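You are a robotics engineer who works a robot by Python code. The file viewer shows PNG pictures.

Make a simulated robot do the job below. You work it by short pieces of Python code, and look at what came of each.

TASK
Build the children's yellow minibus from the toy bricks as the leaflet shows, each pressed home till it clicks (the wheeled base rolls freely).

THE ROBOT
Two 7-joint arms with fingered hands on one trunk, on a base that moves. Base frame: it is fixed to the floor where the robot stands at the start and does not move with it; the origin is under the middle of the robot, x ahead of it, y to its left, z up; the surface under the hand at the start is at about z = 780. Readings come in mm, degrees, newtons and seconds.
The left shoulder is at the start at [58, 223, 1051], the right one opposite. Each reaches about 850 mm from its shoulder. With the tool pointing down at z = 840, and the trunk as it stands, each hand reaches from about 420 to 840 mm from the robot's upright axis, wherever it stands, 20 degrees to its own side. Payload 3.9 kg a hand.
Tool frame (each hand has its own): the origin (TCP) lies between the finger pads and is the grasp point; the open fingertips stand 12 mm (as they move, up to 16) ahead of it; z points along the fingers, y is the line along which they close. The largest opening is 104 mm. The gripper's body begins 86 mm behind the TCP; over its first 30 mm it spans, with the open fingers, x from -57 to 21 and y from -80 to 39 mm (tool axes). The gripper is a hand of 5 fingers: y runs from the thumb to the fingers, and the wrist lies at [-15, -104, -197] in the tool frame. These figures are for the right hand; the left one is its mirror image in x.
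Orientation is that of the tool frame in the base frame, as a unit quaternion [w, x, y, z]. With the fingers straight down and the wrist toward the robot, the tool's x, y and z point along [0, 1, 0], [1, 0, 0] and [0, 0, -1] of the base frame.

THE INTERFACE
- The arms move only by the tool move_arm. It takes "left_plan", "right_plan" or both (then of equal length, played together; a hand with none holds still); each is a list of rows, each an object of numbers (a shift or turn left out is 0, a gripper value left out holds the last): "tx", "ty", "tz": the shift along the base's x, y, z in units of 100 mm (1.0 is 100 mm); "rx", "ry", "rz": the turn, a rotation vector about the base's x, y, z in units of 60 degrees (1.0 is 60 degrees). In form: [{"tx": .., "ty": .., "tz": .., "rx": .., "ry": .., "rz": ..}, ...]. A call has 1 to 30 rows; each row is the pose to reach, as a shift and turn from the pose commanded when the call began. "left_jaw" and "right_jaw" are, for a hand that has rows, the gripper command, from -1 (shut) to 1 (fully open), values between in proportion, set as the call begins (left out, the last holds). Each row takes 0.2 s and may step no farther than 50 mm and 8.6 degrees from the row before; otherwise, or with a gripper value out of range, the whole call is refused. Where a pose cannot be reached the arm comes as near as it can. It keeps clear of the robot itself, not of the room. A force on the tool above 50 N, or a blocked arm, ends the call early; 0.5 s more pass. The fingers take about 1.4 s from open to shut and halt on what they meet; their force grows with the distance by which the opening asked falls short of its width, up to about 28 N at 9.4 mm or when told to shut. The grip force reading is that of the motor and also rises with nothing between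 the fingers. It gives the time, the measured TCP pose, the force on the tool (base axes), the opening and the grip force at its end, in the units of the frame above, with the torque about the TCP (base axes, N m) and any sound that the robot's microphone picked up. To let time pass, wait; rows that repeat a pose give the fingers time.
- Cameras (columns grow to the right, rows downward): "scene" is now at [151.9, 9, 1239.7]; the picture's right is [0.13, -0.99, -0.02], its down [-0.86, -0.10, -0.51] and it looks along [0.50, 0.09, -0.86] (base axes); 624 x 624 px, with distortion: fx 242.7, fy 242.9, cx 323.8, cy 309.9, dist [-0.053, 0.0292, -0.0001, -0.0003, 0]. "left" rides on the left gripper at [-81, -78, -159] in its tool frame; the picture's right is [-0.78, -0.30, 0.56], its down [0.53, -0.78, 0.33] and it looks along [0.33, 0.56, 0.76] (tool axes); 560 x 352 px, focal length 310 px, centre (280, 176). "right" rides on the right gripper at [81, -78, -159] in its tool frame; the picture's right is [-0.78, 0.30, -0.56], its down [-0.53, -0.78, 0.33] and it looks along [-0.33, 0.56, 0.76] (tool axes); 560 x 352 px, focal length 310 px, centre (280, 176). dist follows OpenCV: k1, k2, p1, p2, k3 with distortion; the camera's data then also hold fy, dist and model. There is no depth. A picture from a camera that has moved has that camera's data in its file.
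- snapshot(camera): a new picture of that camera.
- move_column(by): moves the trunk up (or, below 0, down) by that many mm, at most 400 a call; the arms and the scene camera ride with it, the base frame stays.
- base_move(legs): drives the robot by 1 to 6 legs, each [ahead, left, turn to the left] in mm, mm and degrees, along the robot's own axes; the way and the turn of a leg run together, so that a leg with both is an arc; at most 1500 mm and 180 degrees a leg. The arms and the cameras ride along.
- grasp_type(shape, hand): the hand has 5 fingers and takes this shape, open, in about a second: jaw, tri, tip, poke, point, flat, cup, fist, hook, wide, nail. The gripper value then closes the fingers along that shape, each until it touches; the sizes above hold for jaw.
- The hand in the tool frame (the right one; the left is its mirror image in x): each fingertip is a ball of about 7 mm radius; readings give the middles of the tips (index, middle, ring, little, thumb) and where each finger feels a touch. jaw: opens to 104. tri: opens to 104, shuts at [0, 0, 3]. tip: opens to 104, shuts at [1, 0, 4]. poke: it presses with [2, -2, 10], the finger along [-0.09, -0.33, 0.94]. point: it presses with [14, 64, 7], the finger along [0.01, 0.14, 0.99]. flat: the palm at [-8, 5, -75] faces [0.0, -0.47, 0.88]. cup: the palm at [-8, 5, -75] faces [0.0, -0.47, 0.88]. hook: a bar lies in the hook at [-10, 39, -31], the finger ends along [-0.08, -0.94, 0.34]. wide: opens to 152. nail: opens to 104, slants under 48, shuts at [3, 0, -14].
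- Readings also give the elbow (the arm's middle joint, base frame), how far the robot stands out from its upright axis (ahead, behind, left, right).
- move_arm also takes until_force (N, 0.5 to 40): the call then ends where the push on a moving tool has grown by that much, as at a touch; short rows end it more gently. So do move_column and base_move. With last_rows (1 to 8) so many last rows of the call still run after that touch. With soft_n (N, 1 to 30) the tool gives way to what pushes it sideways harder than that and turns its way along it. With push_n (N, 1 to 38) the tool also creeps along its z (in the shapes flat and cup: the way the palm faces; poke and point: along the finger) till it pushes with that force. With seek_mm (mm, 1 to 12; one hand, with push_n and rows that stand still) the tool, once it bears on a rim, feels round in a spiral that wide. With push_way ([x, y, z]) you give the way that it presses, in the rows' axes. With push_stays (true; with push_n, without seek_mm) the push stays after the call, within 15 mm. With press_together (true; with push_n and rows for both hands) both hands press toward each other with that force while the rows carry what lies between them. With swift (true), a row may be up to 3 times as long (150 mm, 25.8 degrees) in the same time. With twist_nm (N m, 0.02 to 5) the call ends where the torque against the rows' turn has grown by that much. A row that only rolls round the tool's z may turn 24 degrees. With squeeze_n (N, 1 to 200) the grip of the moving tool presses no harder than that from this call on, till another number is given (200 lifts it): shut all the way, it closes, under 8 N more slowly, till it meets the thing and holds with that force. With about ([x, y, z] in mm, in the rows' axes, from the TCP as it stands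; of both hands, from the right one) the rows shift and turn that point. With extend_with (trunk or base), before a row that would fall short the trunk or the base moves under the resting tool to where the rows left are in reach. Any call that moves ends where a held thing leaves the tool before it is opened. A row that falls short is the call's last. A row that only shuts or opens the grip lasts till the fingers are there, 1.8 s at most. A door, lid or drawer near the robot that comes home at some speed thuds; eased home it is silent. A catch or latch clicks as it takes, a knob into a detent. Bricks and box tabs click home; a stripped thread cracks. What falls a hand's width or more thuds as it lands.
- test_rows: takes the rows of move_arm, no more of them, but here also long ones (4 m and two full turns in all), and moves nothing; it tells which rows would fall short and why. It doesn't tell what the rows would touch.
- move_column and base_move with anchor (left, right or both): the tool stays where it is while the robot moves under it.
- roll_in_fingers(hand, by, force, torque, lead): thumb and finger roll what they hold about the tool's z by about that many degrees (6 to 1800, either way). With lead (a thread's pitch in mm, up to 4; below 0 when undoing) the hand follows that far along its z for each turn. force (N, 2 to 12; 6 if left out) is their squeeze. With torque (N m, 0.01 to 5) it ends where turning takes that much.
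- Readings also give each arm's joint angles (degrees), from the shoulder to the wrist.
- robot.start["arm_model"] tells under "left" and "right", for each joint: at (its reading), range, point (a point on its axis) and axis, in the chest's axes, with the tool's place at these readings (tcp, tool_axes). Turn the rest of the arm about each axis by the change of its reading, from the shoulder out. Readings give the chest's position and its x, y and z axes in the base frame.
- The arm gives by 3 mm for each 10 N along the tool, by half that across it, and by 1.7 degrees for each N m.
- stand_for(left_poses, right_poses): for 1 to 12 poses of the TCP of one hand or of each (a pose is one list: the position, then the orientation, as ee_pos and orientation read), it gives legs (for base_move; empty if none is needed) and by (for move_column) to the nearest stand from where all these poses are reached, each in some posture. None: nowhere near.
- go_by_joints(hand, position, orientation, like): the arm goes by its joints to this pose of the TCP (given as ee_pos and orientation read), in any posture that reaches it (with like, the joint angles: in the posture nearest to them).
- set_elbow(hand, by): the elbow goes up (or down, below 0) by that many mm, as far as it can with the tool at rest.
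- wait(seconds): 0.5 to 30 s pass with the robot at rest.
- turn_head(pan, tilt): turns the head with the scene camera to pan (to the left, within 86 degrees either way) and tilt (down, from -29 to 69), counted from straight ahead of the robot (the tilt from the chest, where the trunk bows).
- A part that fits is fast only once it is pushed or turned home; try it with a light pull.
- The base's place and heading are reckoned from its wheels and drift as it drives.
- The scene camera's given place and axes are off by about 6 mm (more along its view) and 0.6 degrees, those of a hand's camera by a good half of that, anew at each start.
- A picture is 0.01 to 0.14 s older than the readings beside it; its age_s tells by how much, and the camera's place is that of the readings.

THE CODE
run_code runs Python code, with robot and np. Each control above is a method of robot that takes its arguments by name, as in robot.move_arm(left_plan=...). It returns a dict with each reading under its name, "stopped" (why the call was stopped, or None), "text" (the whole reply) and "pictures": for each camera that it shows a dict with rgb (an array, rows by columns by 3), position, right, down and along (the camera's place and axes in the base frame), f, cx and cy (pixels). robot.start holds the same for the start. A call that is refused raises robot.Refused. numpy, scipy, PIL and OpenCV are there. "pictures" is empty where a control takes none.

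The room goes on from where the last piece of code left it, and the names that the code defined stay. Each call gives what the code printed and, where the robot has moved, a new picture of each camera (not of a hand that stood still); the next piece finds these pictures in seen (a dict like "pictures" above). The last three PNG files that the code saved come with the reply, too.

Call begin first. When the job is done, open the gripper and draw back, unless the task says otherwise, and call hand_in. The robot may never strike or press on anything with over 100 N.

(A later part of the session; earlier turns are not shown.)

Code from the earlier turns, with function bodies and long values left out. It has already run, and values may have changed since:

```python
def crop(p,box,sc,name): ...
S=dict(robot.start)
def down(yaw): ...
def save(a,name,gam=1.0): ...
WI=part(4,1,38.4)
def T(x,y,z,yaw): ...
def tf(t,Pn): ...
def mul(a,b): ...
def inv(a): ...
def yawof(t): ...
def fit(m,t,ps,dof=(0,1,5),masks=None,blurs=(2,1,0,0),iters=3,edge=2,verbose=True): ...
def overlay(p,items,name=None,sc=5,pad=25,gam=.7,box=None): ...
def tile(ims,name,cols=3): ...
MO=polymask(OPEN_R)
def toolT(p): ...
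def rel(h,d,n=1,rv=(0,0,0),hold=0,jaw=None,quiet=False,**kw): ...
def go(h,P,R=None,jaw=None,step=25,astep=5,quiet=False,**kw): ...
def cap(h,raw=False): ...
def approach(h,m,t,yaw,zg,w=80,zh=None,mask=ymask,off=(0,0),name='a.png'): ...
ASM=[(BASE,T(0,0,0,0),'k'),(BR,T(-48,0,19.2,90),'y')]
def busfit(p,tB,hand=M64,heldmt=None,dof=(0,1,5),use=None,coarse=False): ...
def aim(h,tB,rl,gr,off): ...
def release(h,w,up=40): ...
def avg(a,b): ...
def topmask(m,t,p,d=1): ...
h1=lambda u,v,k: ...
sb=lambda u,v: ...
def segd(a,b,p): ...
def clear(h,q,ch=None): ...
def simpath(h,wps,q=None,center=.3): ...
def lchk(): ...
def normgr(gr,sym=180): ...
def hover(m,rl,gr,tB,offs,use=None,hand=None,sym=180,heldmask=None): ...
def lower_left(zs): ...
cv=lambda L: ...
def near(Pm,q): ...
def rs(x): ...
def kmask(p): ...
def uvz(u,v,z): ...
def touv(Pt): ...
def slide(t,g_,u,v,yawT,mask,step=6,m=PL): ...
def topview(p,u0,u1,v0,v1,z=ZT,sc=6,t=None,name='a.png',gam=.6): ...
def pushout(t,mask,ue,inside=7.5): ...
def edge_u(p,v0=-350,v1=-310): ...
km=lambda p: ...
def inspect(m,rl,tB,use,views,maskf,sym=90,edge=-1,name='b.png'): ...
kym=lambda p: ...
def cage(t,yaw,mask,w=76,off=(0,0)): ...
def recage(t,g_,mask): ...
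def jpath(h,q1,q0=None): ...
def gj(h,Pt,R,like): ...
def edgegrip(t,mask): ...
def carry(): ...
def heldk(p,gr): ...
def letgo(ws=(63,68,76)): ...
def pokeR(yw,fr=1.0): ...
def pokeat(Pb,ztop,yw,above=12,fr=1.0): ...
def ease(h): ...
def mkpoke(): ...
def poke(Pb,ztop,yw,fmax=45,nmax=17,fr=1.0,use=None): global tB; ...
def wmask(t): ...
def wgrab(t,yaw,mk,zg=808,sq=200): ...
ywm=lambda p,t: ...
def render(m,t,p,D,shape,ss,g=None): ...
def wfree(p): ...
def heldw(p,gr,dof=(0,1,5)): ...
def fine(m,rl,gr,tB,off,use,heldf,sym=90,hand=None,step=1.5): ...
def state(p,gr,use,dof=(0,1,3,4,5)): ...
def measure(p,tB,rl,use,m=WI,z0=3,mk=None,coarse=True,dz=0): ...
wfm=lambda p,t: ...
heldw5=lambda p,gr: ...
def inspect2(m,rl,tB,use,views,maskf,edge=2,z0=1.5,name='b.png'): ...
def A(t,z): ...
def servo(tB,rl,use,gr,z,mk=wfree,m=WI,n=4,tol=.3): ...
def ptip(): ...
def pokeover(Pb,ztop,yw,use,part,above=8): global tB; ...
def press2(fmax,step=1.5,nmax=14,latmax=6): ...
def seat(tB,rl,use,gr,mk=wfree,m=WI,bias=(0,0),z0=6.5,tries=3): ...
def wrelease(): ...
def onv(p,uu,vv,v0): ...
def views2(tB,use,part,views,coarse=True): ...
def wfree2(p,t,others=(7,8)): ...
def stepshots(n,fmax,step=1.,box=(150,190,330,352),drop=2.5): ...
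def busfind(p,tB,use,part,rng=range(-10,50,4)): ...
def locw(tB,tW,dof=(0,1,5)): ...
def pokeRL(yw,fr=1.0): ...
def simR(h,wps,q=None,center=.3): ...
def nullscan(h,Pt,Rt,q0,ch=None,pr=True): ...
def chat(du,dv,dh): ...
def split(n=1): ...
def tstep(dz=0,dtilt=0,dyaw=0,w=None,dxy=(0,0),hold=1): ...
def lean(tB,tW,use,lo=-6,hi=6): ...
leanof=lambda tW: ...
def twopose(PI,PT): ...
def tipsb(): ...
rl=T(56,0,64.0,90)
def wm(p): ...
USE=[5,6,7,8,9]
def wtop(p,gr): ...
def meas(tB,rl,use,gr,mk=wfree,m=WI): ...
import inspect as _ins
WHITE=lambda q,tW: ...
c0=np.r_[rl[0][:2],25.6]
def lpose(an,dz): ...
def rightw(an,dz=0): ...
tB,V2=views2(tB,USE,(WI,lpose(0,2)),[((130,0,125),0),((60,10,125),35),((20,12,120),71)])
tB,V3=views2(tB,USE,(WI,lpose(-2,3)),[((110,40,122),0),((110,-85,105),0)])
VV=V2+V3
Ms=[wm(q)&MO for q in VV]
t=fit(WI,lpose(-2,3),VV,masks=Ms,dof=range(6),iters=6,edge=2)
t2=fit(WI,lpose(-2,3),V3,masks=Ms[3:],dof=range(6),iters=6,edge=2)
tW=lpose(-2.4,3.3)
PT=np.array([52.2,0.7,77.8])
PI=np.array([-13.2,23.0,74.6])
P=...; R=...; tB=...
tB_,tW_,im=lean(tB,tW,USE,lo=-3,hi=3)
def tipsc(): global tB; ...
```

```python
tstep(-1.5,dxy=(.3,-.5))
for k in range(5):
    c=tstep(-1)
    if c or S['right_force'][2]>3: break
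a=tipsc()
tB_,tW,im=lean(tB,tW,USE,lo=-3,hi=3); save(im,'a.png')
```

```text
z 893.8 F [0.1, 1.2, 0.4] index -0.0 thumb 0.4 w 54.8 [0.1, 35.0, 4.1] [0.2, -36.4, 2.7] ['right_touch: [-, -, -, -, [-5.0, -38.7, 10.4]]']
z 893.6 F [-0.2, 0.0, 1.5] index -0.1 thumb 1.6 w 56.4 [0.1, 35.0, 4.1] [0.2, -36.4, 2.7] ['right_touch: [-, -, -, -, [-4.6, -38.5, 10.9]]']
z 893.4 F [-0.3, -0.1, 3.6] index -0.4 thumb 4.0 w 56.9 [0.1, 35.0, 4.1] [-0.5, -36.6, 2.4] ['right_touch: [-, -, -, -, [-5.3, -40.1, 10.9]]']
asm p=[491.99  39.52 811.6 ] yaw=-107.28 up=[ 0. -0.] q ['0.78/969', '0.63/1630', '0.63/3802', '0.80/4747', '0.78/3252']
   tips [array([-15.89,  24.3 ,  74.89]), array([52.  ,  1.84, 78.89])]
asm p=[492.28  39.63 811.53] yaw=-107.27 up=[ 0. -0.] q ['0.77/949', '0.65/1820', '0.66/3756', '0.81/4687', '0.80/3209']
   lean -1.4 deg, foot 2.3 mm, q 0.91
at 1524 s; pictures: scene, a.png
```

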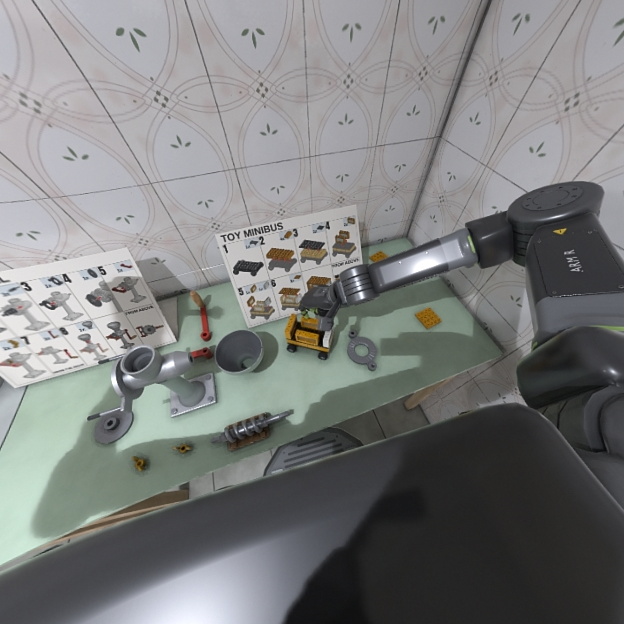

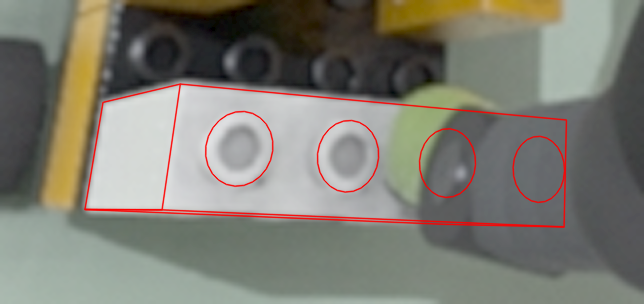

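```python
tstep(2); tstep(2.5)
tstep(0,dtilt=1.0,dxy=(.5,-1.4),w=54,hold=3)
a=tipsc()
tB_,tW,im=lean(tB,tW,USE,lo=-3,hi=3); save(im,'a.png')
```

```text
z 893.0 F [-0.5, 0.0, -0.4] index -0.1 thumb -0.3 w 56.1 [0.1, 35.0, 4.1] [-0.2, -36.3, 3.2] []
z 896.6 F [-0.2, -0.5, -0.2] index -0.2 thumb -0.0 w 56.1 [0.1, 35.0, 4.1] [-0.2, -36.3, 3.2] []
z 895.2 F [0.0, 0.1, 0.9] index 0.2 thumb 0.7 w 55.0 [-0.1, 34.0, 4.3] [0.0, -34.9, 3.7] []
asm p=[492.91  40.22 811.6 ] yaw=-107.19 up=[ 0. -0.] q ['0.74/964', '0.65/1946', '0.66/3577', '0.82/4500', '0.79/3107']
   tips [array([-13.31,  22.07,  78.63]), array([51.75, -0.27, 82.65])]
asm p=[492.55  39.57 812.27] yaw=-107.22 up=[ 0. -0.] q ['0.74/953', '0.64/1759', '0.67/3607', '0.82/4495', '0.79/3101']
   lean -1.4 deg, foot 2.3 mm, q 0.94
at 1527 s; pictures: scene, right, a.png
```

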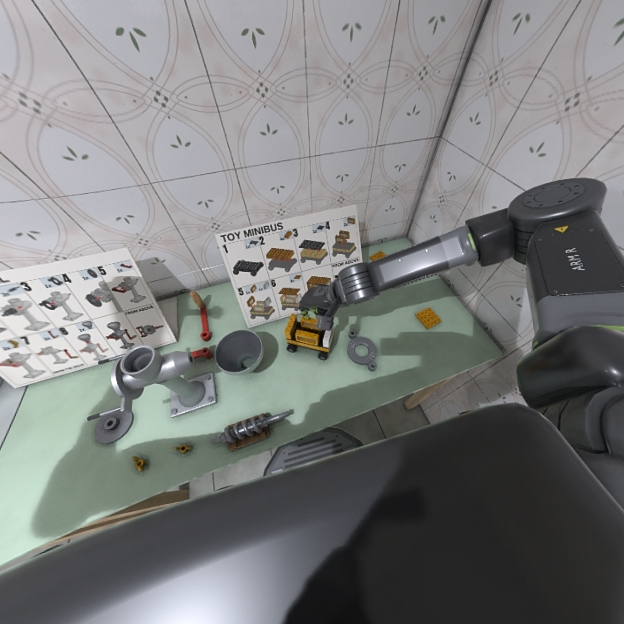

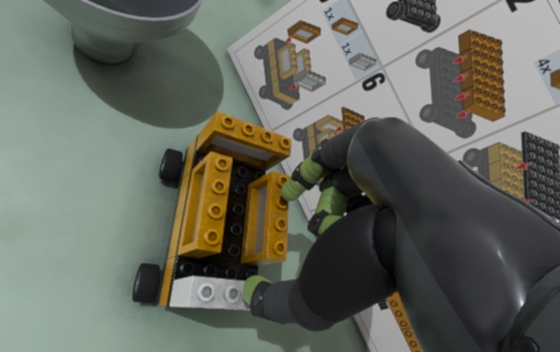

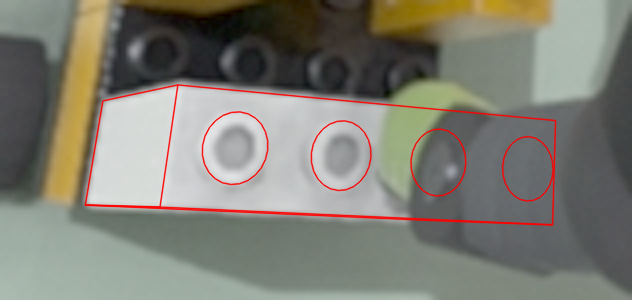

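```python
tstep(-1.5,dyaw=-.5,dxy=(0,.2))
for k in range(6):
    c=tstep(-1)
    if c or S['right_force'][2]>3: break
a=tipsc()
tB_,tW,im=lean(tB,tW,USE,lo=-3,hi=3); save(im,'a.png')
```

```text
z 896.3 F [0.2, 1.0, -0.1] index 0.4 thumb -0.5 w 55.0 [-0.1, 34.0, 4.3] [0.0, -34.9, 3.7] []
z 893.6 F [-0.6, 0.3, -0.7] index -0.7 thumb -0.0 w 55.0 [-0.1, 34.0, 4.3] [0.0, -34.9, 3.7] []
z 893.5 F [-0.3, -0.4, 1.8] index -0.2 thumb 2.0 w 54.8 [-0.1, 34.0, 4.3] [0.0, -34.9, 3.7] ['right_touch: [-, -, -, -, [4.2, -38.8, 12.7]]']
z 892.7 F [1.0, -0.7, 3.2] index -0.8 thumb 4.0 w 54.9 [-0.1, 34.0, 4.3] [0.0, -34.9, 3.7] ['right_touch: [-, -, -, -, [3.9, -39.0, 11.7]]']
asm p=[492.63  38.61 811.6 ] yaw=-107.20 up=[ 0. -0.] q ['0.73/979', '0.63/1672', '0.63/3633', '0.80/4714', '0.79/3171']
   tips [array([-14.82,  22.34,  74.13]), array([50.04, -0.56, 78.15])]
asm p=[492.79  39.41 810.22] yaw=-107.25 up=[ 0. -0.] q ['0.71/970', '0.60/1937', '0.66/3669', '0.81/4653', '0.82/3151']
   lean -1.4 deg, foot 2.4 mm, q 0.94
at 1529 s; pictures: scene, right, a.png
```

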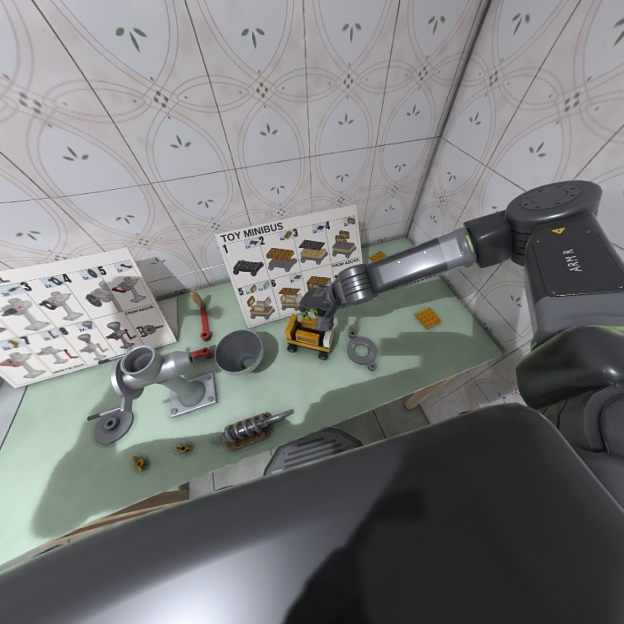

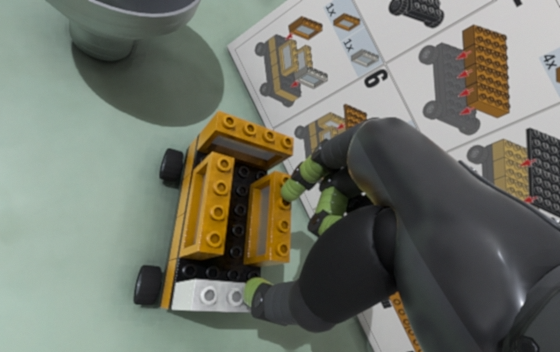

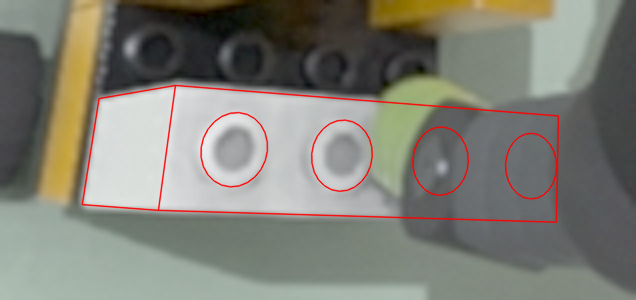

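```python
for k in range(4):
    c=tstep(-.2,dtilt=1.0)
    if c or split()[0]>1.5: break
a=tipsc()
tB_,tW,im=lean(tB,tW,USE,lo=-3,hi=3); save(im,'a.png')
```

```text
z 892.6 F [0.1, -0.2, 4.3] index 0.6 thumb 3.7 w 56.3 [-0.1, 34.0, 4.3] [-1.0, -35.7, 4.0] ['right_touch: [[-1.2, 33.7, 10.0], -, -, -, [3.2, -40.5, 11.7]]']
z 891.9 F [-0.6, -0.3, 2.3] index 2.7 thumb -0.4 w 53.4 [-0.1, 34.0, 4.3] [0.7, -34.8, 2.9] ['right_touch: [[-0.9, 31.6, 9.1], -, -, -, -]']
asm p=[491.99  37.65 811.6 ] yaw=-107.31 up=[ 0. -0.] q ['0.69/1051', '0.61/1913', '0.63/3657', '0.79/4651', '0.79/3418']
   tips [array([-15.76,  22.57,  72.56]), array([48.58, -0.76, 79.76])]
asm p=[492.57  38.09 811.64] yaw=-107.21 up=[ 0. -0.] q ['0.74/1025', '0.62/2058', '0.64/3661', '0.79/4649', '0.80/3164']
   lean -1.5 deg, foot 2.2 mm, q 0.94
at 1531 s; pictures: scene, a.png
```

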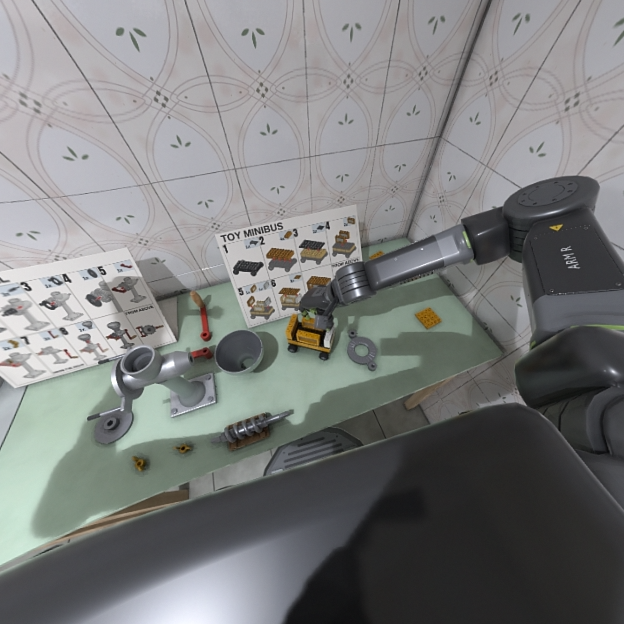

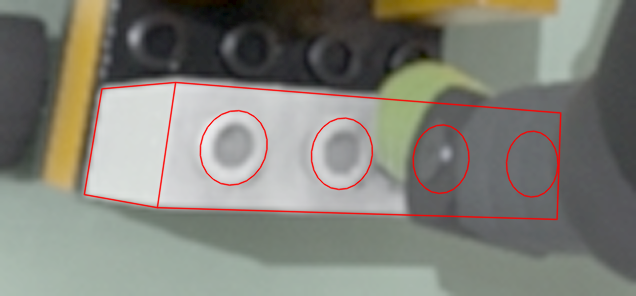

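```python
tstep(2); tstep(2.5)
tstep(0,w=57.2,hold=3)
PT=np.array([51.5,0.6,78.6]); PI=np.array([-16,23.8,73.3])
def place2(PI,PT,dz):
    a=tipsc(); da=PI-a[0]+[0,0,dz]; db=PT-a[1]+[0,0,dz]; L=a[0]-a[1]; n=np.cross([0,0,1],L/np.linalg.norm(L)); Ln=np.linalg.norm(L)
    m=(da+db)/2; tstep(m[2],dtilt=-np.degrees((da[2]-db[2])/Ln),dyaw=np.degrees((da-db)@n/Ln),dxy=m[:2],hold=2)
place2(PI,PT,4); place2(PI,PT,3); a=tipsc()
```

```text
z 894.0 F [-0.7, -0.3, -0.3] index -0.3 thumb -0.0 w 54.8 [-0.5, 34.6, 3.5] [0.7, -34.8, 2.9] []
z 895.7 F [0.2, -0.7, 0.0] index 0.2 thumb -0.2 w 54.9 [-0.5, 34.6, 3.5] [0.7, -34.8, 2.9] []
z 895.5 F [0.2, 0.4, -0.8] index -0.4 thumb -0.4 w 56.4 [-0.5, 34.6, 3.5] [-0.4, -37.4, 2.1] []
asm p=[492.22  38.09 811.6 ] yaw=-107.28 up=[ 0. -0.] q ['0.68/1047', '0.62/2066', '0.66/3640', '0.80/4472', '0.79/3197']
   tips [array([-15.76,  23.09,  77.8 ]), array([51.81, -0.66, 85.28])]
z 893.4 F [-0.1, 0.3, 0.6] index 0.7 thumb -0.1 w 56.4 [-0.5, 34.6, 3.5] [-0.4, -37.4, 2.1] []
asm p=[492.63  38.58 811.6 ] yaw=-107.45 up=[ 0. -0.] q ['0.69/978', '0.62/1976', '0.66/3750', '0.81/4599', '0.79/3148']
   tips [array([-15.76,  23.62,  77.25]), array([52.22,  0.47, 82.56])]
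z 894.0 F [-0.5, -0.5, -0.1] index 0.3 thumb -0.4 w 56.4 [-0.5, 34.6, 3.5] [-0.4, -37.4, 2.1] []
asm p=[493.23  39.36 811.6 ] yaw=-107.56 up=[ 0. -0.] q ['0.70/999', '0.61/2068', '0.66/3709', '0.81/4638', '0.79/3162']
   tips [array([-15.33,  23.5 ,  76.3 ]), array([52.64,  0.29, 81.6 ])]
at 1535 s; pictures: scene
```

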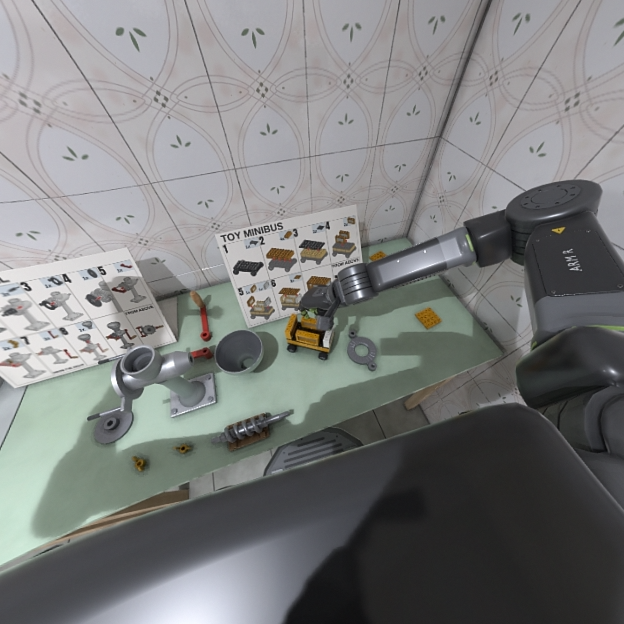

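```python
tstep(-1,dxy=(-.3,.2))
for k in range(7):
    c=tstep(-1)
    if c or S['right_force'][2]>5: break
a=tipsc()
tB_,tW,im=lean(tB,tW,USE,lo=-3,hi=3); save(im,'a.png')
```

```text
z 893.3 F [-0.5, 0.2, 1.0] index -0.2 thumb 1.2 w 56.4 [-0.5, 34.6, 3.5] [-0.4, -37.4, 2.1] ['right_touch: [-, -, -, -, [-5.7, -40.0, 10.7]]']
z 892.0 F [-0.5, -0.8, 1.2] index 0.7 thumb 0.5 w 57.5 [0.4, 36.0, 4.5] [-0.4, -37.4, 2.1] ['right_touch: [[-0.2, 35.0, 10.0], -, -, -, [-1.7, -39.7, 10.6]]']
z 892.1 F [0.3, 0.3, 2.6] index 1.1 thumb 1.5 w 60.1 [0.4, 36.0, 4.5] [-0.3, -36.6, 3.2] ['right_touch: [[0.7, 35.9, 10.1], -, -, -, [-2.3, -36.1, 10.0]]']
z 892.0 F [-0.4, 0.4, 4.0] index 3.5 thumb 0.5 w 59.6 [-0.4, 35.4, 4.8] [-0.8, -37.3, 2.4] ['right_touch: [[0.1, 36.7, 9.6], -, -, -, [-2.6, -36.5, 10.2]]']
z 890.6 F [-0.3, -0.2, 5.4] index 3.4 thumb 2.0 w 56.8 [0.2, 35.9, 4.1] [-0.8, -37.3, 2.4] ['right_touch: [[1.6, 37.3, 9.3], -, -, -, [-1.9, -36.3, 8.8]]']
asm p=[492.08  40.75 811.6 ] yaw=-107.53 up=[ 0. -0.] q ['0.66/1053', '0.51/2207', '0.57/3669', '0.79/4805', '0.71/3355']
   tips [array([-16.05,  24.97,  70.63]), array([53.37,  2.37, 76.29])]
asm p=[493.35  42.92 811.6 ] yaw=-107.17 up=[ 0. -0.] q ['0.75/995', '0.47/2213', '0.64/3641', '0.82/4744', '0.81/3278']
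   lean -1.8 deg, foot 2.3 mm, q 0.93
at 1539 s; pictures: scene, a.png
```

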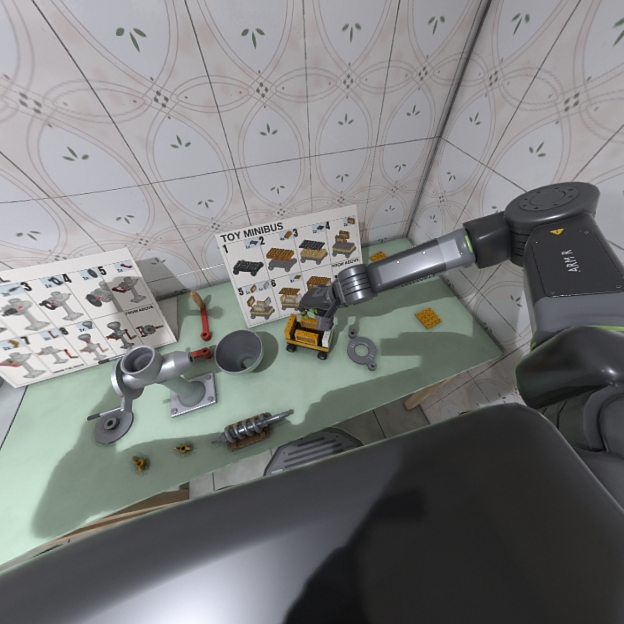

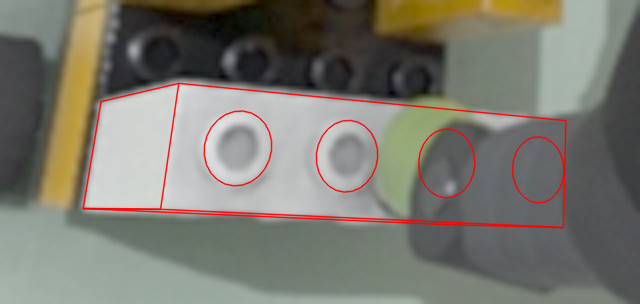

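```python
def tipsr():
    p=cap('right',raw=True); t1=busfit(p,tB,heldmt=(WI,mul(tB,tW)),use=USE,dof=(0,1,2,5),coarse=True)
    f=np.array(S['right_fingertips']); a=[tf(inv(t1),tf(toolT(p),f[i])) for i in (0,4)]; print('   tips',a); return a
tipsr()
ims=[]
for k in range(3):
    c=tstep(-1.2,dtilt=-.5)
    tB,tW,im=lean(tB,tW,USE,lo=-3,hi=3); ims.append(im)
    if c or abs(leanof(tW))>3.5: break
tipsr(); tile(ims,'a.png')
```

```text
asm p=[493.34  42.92 811.62] yaw=-107.17 up=[ 0. -0.] q ['0.74/995', '0.45/2213', '0.64/3666', '0.82/4741', '0.80/3281']
   tips [array([-14.98,  24.14,  73.12]), array([54.43,  1.43, 78.4 ])]
z 890.3 F [-0.5, 1.4, 7.9] index 3.1 thumb 4.8 w 60.4 [-1.3, 35.4, 4.1] [-0.3, -36.0, 4.4] ['right_touch: [[0.7, 36.1, 9.6], -, -, -, [-3.2, -36.0, 9.4]]']
asm p=[494.01  41.94 811.41] yaw=-107.25 up=[ 0. -0.] q ['0.72/980', '0.60/2072', '0.66/3690', '0.82/4734', '0.80/3230']
   lean -1.9 deg, foot 2.5 mm, q 0.94
z 889.8 F [0.5, 0.0, 9.9] index 6.2 thumb 3.7 w 57.7 [-0.3, 36.6, 4.4] [0.2, -37.5, 3.1] ['right_touch: [[1.2, 37.5, 9.4], -, -, -, [-1.7, -35.6, 7.7]]']
asm p=[493.2   42.04 810.97] yaw=-107.22 up=[ 0. -0.] q ['0.77/922', '0.65/1780', '0.65/3626', '0.81/4804', '0.80/3260']
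   lean -0.9 deg, foot 2.5 mm, q 0.91
z 889.7 F [0.3, 0.0, 11.3] index 2.8 thumb 8.5 w 58.7 [-0.3, 36.6, 4.4] [-0.2, -35.8, 3.2] ['right_touch: [[1.0, 35.8, 9.6], -, -, -, [-0.5, -37.1, 7.8]]']
asm p=[493.73  42.39 811.24] yaw=-107.19 up=[ 0. -0.] q ['0.75/945', '0.62/1932', '0.64/3681', '0.82/4843', '0.78/3298']
   lean -2.6 deg, foot 2.9 mm, q 0.89
asm p=[493.72  42.38 811.27] yaw=-107.19 up=[ 0. -0.] q ['0.74/957', '0.64/1749', '0.65/3704', '0.82/4831', '0.78/3286']
   tips [array([-15.77,  24.51,  72.52]), array([52.57,  0.82, 75.92])]
at 1542 s; pictures: scene, a.png
```

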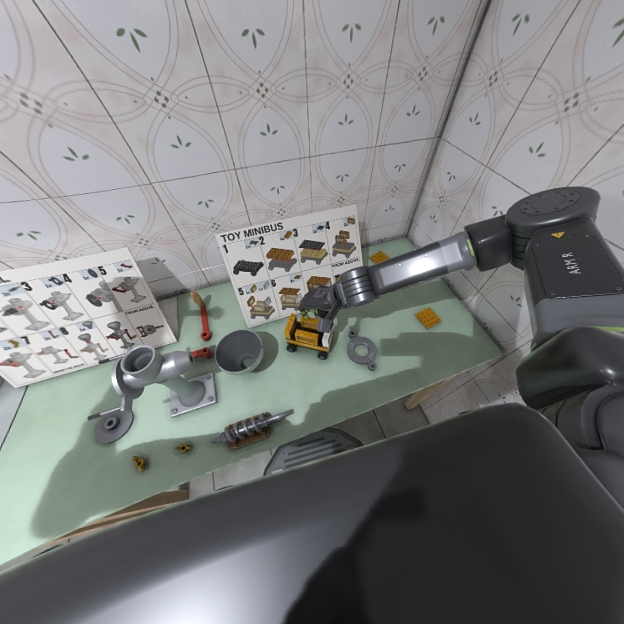

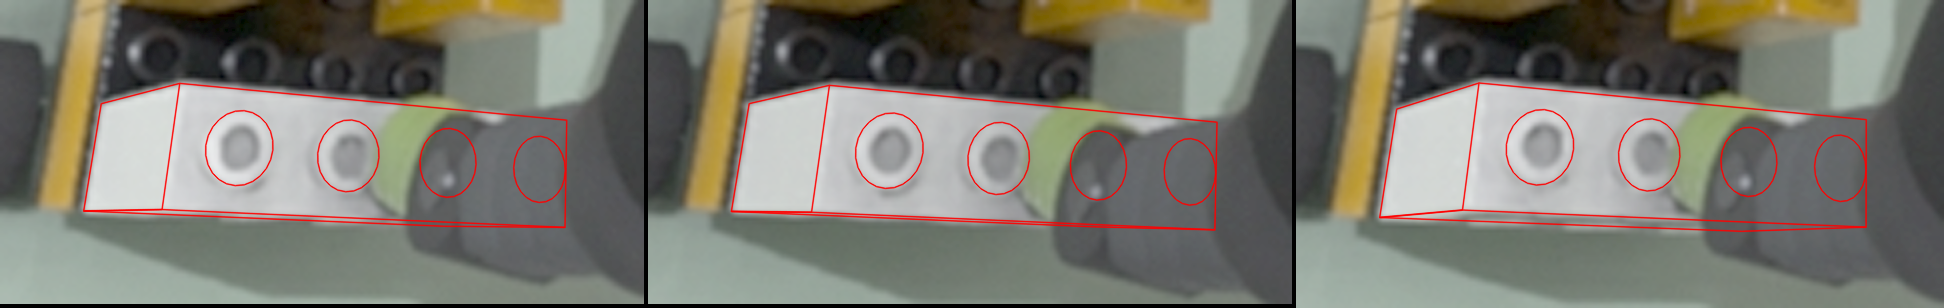

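```python
ims=[]
c=tstep(-.5,w=60.3,hold=2)
tB,tW,im=lean(tB,tW,USE,lo=-3,hi=6); ims.append(im)
for k in range(2):
    if c or abs(leanof(tW))>3.0: break
    c=tstep(-1.2,dtilt=-.3)
    tB,tW,im=lean(tB,tW,USE,lo=-3,hi=3); ims.append(im)
tipsr(); tile(ims,'a.png'); print(c)
```

```text
z 889.5 F [0.8, -0.1, 9.4] index 4.6 thumb 4.8 w 62.2 [-0.1, 38.1, 4.2] [0.2, -40.1, 2.7] ['right_touch: [[0.7, 39.1, 9.1], -, -, -, [0.3, -39.2, 8.2]]']
asm p=[494.01  44.71 811.48] yaw=-107.21 up=[ 0. -0.] q ['0.76/914', '0.62/2071', '0.67/3610', '0.83/4807', '0.79/3281']
   lean 4.1 deg, foot 2.3 mm, q 0.73
asm p=[493.99  44.7  811.51] yaw=-107.22 up=[ 0. -0.] q ['0.75/929', '0.65/2291', '0.67/3629', '0.83/4808', '0.79/3297']
   tips [array([-14.41,  25.36,  72.52]), array([59.44, -0.18, 75.84])]
False
at 1544 s; pictures: scene, right, a.png
```

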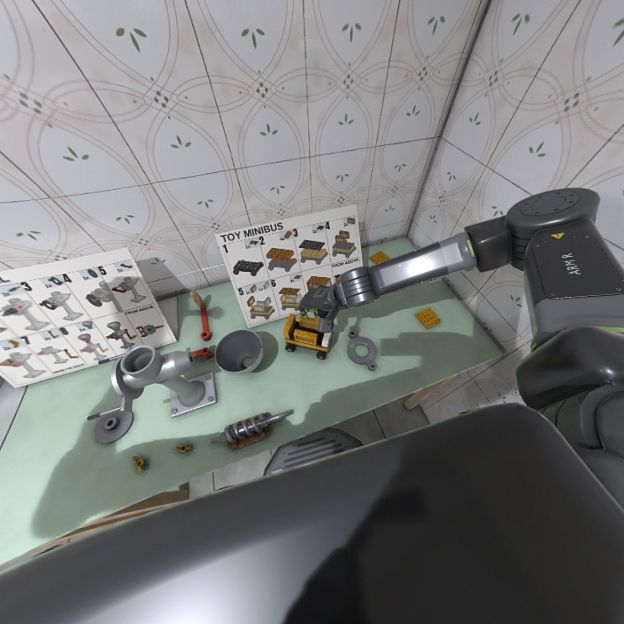

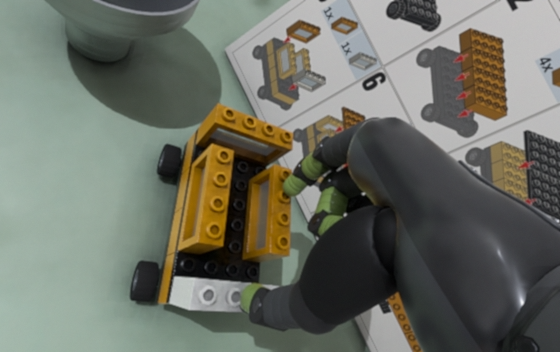

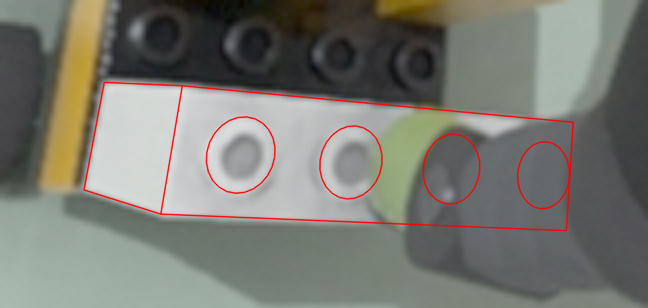

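```python
ims=[]
for k in range(3):
    c=tstep(-1.2,dtilt=-.4)
    tB,tW,im=lean(tB,tW,USE,lo=-3,hi=3); ims.append(im)
    if c or leanof(tW)>6 or split()[1]>11: break
tipsr(); tile(ims,'a.png'); print(c)
```

```text
z 889.4 F [1.0, 0.0, 13.3] index 5.6 thumb 7.7 w 64.1 [-0.1, 38.1, 4.2] [0.7, -39.5, 2.9] ['right_touch: [[2.0, 37.7, 8.4], -, -, -, [1.5, -38.6, 7.0]]']
asm p=[493.89  46.6  811.67] yaw=-107.27 up=[ 0. -0.] q ['0.76/896', '0.57/2484', '0.68/3657', '0.83/4822', '0.80/3271']
   lean 4.1 deg, foot 0.9 mm, q 0.92
z 888.9 F [1.6, -0.2, 12.8] index 5.1 thumb 7.7 w 58.8 [-0.3, 37.8, 3.7] [0.7, -37.3, 2.8] ['right_touch: [[1.6, 36.9, 7.6], -, -, -, [1.9, -37.3, 8.8]]']
asm p=[493.08  44.72 811.93] yaw=-107.26 up=[ 0. -0.] q ['0.76/930', '0.62/1975', '0.65/3693', '0.83/4886', '0.80/3300']
   lean -1.3 deg, foot -0.1 mm, q 0.53
z 889.3 F [1.6, 0.2, 17.0] index 6.2 thumb 10.8 w 59.7 [-0.3, 37.8, 3.7] [1.2, -36.6, 3.0] ['right_touch: [[0.5, 36.5, 9.8], -, -, -, [2.2, -37.8, 8.6]]']
asm p=[493.91  46.48 811.73] yaw=-107.27 up=[ 0. -0.] q ['0.75/918', '0.52/2019', '0.66/3728', '0.83/4914', '0.79/3318']
   lean -2.7 deg, foot -1.2 mm, q 0.81
asm p=[493.86  46.44 811.83] yaw=-107.27 up=[ 0. -0.] q ['0.74/924', '0.65/1652', '0.65/3681', '0.83/4915', '0.79/3303']
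   tips [array([-14.94,  25.72,  73.02]), array([54.86, -0.08, 73.79])]
False
at 1546 s; pictures: scene, a.png
```

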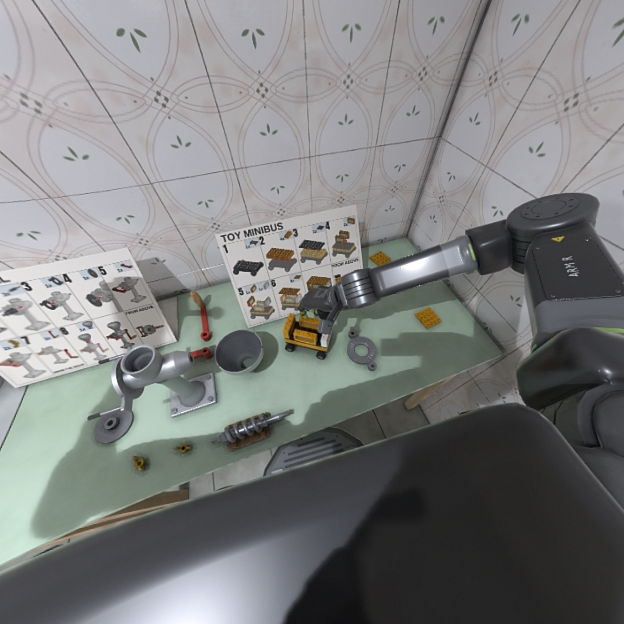

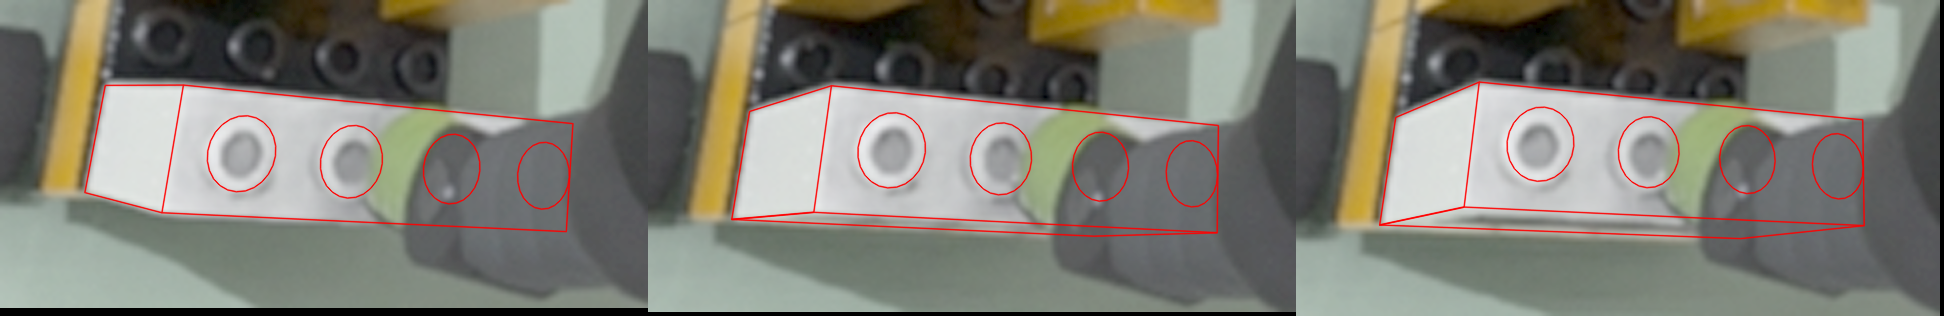

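```python
ims=[]
for k in range(3):
    c=tstep(-1.2,dtilt=-.3)
    tB,tW,im=lean(tB,lpose(0,.3),USE,lo=-3,hi=3); ims.append(im)
    if c or abs(leanof(tW))>4 or split()[1]>19: break
tipsr(); tile(ims,'a.png'); print(c)
```

```text
z 889.0 F [0.8, -0.6, 18.0] index 9.3 thumb 8.7 w 61.7 [-0.3, 37.8, 3.7] [0.9, -38.0, 3.1] ['right_touch: [[0.7, 36.5, 8.9], -, -, -, [1.5, -38.1, 8.1]]']
asm p=[495.07  46.49 811.78] yaw=-107.20 up=[ 0. -0.] q ['0.76/899', '0.65/1899', '0.67/3692', '0.84/4981', '0.81/3302']
   lean -0.4 deg, foot -2.0 mm, q 0.88
z 888.2 F [1.5, 0.0, 18.1] index 8.3 thumb 9.8 w 60.0 [-0.1, 37.4, 3.5] [0.9, -38.0, 3.1] ['heard: click', 'right_touch: [[2.1, 37.7, 8.5], -, -, -, [1.1, -38.0, 8.5]]']
asm p=[495.8   46.01 811.92] yaw=-107.22 up=[ 0. -0.] q ['0.74/840', '0.66/1743', '0.66/3616', '0.84/4942', '0.81/3243']
   lean -0.1 deg, foot -0.4 mm, q 0.86
asm p=[495.78  46.   811.96] yaw=-107.22 up=[ 0. -0.] q ['0.74/845', '0.66/1827', '0.65/3616', '0.84/4944', '0.81/3234']
   tips [array([-14.26,  24.81,  72.89]), array([56.88, -0.18, 72.43])]
True
at 1548 s; pictures: scene, a.png
```

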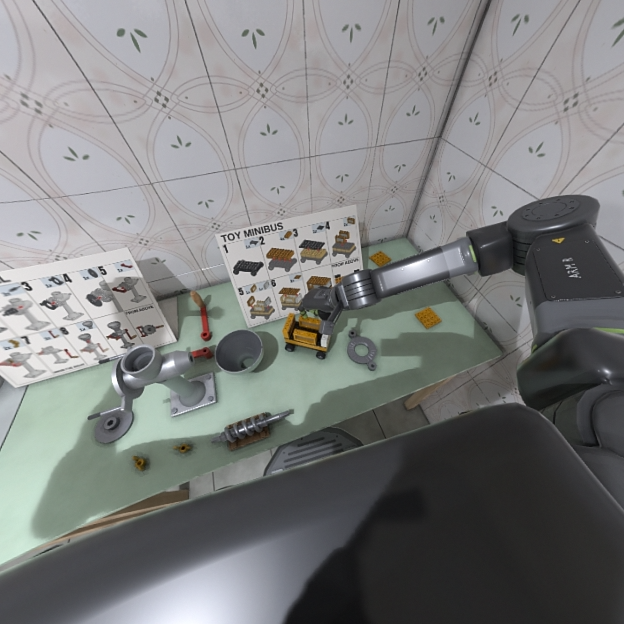

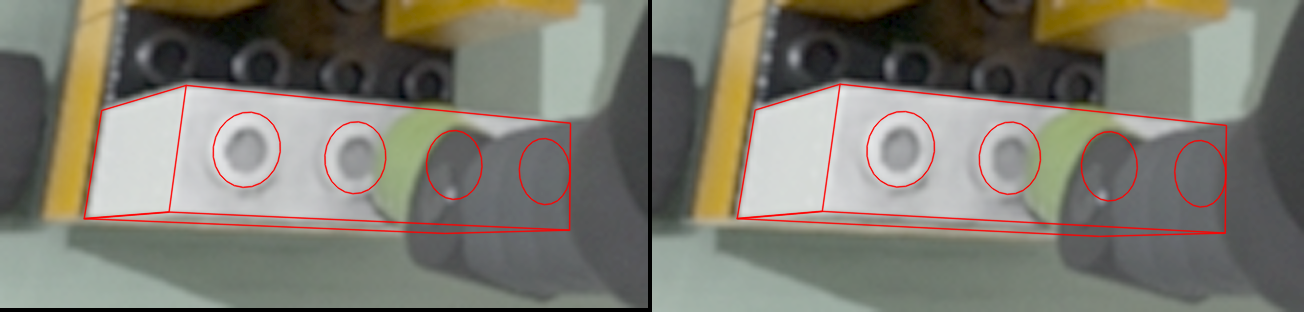

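```python
for k in range(6):
    tstep(1.8,dtilt=.3 if k<3 else 0)
    if S['right_force'][2]<1: break
tstep(2); tstep(3); rel('right',[0,0,35],n=5); 
ASM.append((WI,rl,'w')); print(len(ASM), [a[2] for a in ASM])
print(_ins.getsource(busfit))
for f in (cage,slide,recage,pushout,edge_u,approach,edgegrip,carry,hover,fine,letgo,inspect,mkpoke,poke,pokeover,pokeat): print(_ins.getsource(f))
```

```text
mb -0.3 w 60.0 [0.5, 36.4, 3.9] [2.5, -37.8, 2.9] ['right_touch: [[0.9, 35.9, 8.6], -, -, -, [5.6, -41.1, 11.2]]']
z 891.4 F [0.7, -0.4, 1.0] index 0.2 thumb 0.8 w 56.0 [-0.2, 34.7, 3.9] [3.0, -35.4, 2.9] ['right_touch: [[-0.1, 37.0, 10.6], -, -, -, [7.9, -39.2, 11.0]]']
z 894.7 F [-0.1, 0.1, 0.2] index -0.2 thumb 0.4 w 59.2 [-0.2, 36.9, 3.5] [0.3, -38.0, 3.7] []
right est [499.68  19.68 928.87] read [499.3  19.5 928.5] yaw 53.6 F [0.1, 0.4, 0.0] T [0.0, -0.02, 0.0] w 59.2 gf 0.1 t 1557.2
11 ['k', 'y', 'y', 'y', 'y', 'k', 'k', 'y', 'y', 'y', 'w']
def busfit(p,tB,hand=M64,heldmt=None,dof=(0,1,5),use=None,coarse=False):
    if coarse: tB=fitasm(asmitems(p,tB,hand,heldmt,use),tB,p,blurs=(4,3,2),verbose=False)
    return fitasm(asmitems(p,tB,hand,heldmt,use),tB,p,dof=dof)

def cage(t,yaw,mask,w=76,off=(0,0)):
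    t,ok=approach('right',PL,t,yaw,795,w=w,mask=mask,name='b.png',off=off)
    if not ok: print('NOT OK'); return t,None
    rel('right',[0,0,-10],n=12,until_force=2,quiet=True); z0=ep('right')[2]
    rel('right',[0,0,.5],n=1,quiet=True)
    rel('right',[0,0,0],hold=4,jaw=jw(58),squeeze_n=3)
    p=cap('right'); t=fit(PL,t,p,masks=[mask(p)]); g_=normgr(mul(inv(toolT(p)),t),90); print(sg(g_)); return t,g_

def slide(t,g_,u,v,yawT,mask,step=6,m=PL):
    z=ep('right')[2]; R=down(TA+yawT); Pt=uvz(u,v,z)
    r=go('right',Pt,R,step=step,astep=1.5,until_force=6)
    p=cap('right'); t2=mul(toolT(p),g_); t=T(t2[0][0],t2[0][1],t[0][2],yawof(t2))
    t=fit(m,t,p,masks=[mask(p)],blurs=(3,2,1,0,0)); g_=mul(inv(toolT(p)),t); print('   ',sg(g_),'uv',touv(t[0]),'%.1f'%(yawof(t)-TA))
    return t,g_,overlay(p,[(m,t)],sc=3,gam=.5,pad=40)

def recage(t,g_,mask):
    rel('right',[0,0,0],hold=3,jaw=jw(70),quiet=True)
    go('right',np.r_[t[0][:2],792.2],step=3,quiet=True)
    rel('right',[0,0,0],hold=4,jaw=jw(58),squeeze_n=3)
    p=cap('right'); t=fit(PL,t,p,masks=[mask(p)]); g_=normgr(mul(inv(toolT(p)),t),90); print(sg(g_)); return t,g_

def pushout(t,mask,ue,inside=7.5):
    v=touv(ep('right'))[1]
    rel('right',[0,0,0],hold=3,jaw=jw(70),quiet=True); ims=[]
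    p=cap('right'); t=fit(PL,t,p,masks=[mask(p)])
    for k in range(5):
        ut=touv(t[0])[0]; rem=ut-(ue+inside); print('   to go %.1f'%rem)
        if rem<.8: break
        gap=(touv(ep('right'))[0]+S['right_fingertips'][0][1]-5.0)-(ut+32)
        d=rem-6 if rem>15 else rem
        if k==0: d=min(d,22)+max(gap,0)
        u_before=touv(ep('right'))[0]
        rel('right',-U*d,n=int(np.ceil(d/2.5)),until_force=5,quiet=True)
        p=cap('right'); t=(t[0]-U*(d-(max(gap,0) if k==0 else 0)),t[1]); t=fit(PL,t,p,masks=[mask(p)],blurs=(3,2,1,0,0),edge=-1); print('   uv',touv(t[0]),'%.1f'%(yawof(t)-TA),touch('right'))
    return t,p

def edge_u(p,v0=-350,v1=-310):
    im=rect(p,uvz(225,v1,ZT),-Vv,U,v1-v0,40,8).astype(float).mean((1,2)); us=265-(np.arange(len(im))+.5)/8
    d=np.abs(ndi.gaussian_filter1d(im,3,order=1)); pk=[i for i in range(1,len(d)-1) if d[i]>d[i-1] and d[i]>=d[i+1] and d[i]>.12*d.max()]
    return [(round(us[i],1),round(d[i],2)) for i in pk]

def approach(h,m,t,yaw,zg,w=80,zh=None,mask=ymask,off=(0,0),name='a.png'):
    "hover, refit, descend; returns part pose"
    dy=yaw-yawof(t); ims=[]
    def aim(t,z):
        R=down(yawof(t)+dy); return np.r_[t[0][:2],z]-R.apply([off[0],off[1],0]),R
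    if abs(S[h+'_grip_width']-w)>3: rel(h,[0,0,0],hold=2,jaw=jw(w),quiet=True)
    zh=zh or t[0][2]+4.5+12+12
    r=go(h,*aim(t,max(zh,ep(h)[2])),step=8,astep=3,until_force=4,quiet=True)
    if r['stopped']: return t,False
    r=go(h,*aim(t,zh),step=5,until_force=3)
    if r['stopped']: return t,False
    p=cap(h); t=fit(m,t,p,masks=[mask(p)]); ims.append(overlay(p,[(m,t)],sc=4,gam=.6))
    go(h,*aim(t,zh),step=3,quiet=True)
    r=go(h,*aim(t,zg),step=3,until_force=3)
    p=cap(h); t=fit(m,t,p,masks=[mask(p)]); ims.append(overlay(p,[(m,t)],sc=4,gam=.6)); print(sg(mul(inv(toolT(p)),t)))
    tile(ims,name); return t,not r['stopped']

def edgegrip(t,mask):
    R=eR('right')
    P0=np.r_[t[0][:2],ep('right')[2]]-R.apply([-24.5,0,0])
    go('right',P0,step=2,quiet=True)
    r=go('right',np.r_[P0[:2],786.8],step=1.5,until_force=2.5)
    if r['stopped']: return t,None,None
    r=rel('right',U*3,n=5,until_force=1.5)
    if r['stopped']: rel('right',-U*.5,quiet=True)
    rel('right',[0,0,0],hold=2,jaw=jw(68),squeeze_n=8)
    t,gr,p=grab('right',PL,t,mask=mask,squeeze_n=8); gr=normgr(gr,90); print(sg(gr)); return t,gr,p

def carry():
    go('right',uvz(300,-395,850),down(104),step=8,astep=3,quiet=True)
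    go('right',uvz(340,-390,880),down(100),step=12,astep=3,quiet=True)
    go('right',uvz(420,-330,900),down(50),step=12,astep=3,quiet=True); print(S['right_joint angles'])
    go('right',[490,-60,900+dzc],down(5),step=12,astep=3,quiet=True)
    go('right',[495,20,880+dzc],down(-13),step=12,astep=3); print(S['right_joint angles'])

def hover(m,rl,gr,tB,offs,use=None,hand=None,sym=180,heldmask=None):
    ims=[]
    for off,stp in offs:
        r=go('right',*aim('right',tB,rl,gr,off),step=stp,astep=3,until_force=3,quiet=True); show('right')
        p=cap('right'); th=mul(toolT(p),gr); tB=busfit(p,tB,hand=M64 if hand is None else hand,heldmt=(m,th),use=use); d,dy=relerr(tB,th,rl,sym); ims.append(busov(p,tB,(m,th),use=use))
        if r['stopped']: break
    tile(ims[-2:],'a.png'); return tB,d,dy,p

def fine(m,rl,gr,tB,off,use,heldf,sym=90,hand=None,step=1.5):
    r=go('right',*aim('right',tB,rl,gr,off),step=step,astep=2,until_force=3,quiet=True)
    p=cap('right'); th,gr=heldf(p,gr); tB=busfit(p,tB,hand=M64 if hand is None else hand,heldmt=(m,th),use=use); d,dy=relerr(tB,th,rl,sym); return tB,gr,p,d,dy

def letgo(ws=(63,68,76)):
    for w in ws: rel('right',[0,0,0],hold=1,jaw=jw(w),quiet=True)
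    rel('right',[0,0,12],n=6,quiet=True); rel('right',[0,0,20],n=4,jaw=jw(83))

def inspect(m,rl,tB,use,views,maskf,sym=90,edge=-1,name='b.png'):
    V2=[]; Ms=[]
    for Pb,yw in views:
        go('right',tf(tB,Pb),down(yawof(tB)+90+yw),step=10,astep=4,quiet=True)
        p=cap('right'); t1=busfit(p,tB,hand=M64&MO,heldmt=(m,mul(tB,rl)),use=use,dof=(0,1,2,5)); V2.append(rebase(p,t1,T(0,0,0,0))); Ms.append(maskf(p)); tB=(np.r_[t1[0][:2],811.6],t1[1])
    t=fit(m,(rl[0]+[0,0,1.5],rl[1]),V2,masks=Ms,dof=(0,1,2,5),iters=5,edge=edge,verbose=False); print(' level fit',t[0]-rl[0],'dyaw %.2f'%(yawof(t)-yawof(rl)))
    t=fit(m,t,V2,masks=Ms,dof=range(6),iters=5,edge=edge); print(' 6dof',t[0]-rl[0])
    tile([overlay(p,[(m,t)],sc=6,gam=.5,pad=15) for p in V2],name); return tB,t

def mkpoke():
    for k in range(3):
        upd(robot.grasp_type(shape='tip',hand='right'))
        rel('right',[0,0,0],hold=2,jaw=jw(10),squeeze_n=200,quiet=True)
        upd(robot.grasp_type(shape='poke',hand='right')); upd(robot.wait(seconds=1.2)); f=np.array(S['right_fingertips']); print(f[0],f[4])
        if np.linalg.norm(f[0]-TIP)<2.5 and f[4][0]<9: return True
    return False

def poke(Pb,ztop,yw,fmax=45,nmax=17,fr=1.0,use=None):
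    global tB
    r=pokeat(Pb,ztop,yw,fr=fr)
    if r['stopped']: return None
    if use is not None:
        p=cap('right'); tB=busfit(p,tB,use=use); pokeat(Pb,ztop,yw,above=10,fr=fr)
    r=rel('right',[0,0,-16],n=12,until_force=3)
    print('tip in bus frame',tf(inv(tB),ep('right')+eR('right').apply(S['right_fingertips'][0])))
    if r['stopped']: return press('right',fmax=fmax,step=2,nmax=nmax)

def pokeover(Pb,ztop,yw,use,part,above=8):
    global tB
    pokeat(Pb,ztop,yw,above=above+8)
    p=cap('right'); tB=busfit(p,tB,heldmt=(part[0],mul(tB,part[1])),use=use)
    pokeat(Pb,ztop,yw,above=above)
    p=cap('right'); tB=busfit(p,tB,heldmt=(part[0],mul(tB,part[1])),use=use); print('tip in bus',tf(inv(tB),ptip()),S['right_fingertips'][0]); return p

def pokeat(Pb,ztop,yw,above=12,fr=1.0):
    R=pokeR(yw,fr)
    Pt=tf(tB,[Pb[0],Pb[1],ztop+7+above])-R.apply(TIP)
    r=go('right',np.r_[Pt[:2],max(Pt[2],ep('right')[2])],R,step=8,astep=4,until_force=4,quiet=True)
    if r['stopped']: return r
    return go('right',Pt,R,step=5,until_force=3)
at 1557 s; pictures: scene, right
```

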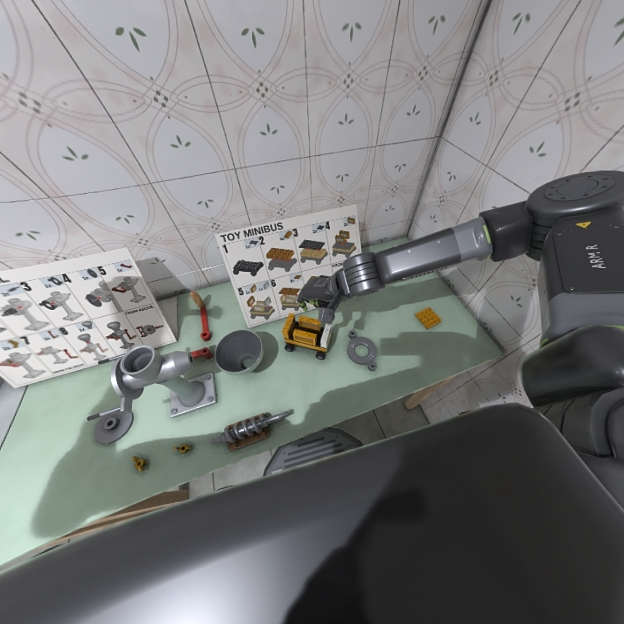

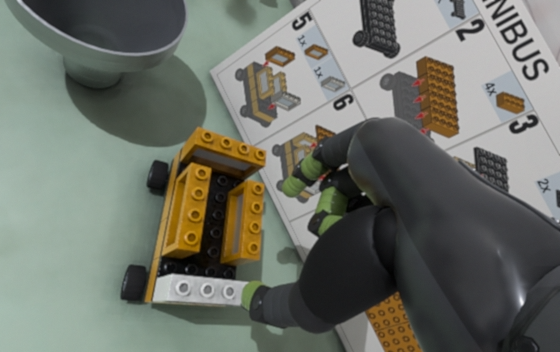

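```python
go('right',tf(tB,(60,10,150)),down(yawof(tB)+90+35),step=10,astep=4,quiet=True)
go('right',tf(tB,(60,10,190)),down(yawof(tB)+90+10),step=10,astep=4)
p=cap('right'); crop(p,(0,0,440,300),4,'a.png'); print(S['right_joint angles'])
```

```text
right est [ 487.91  -14.23 1001.92] read [ 488.2  -14.2 1002.2] yaw -7.3 F [0.4, 0.6, -0.5] T [-0.01, 0.04, 0.03] w 59.2 gf 0.1 t 1561.4
[88.0, 37.3, -102.4, 128.8, 46.0, -95.2, 113.7]
at 1561 s; pictures: scene, right, a.png
```

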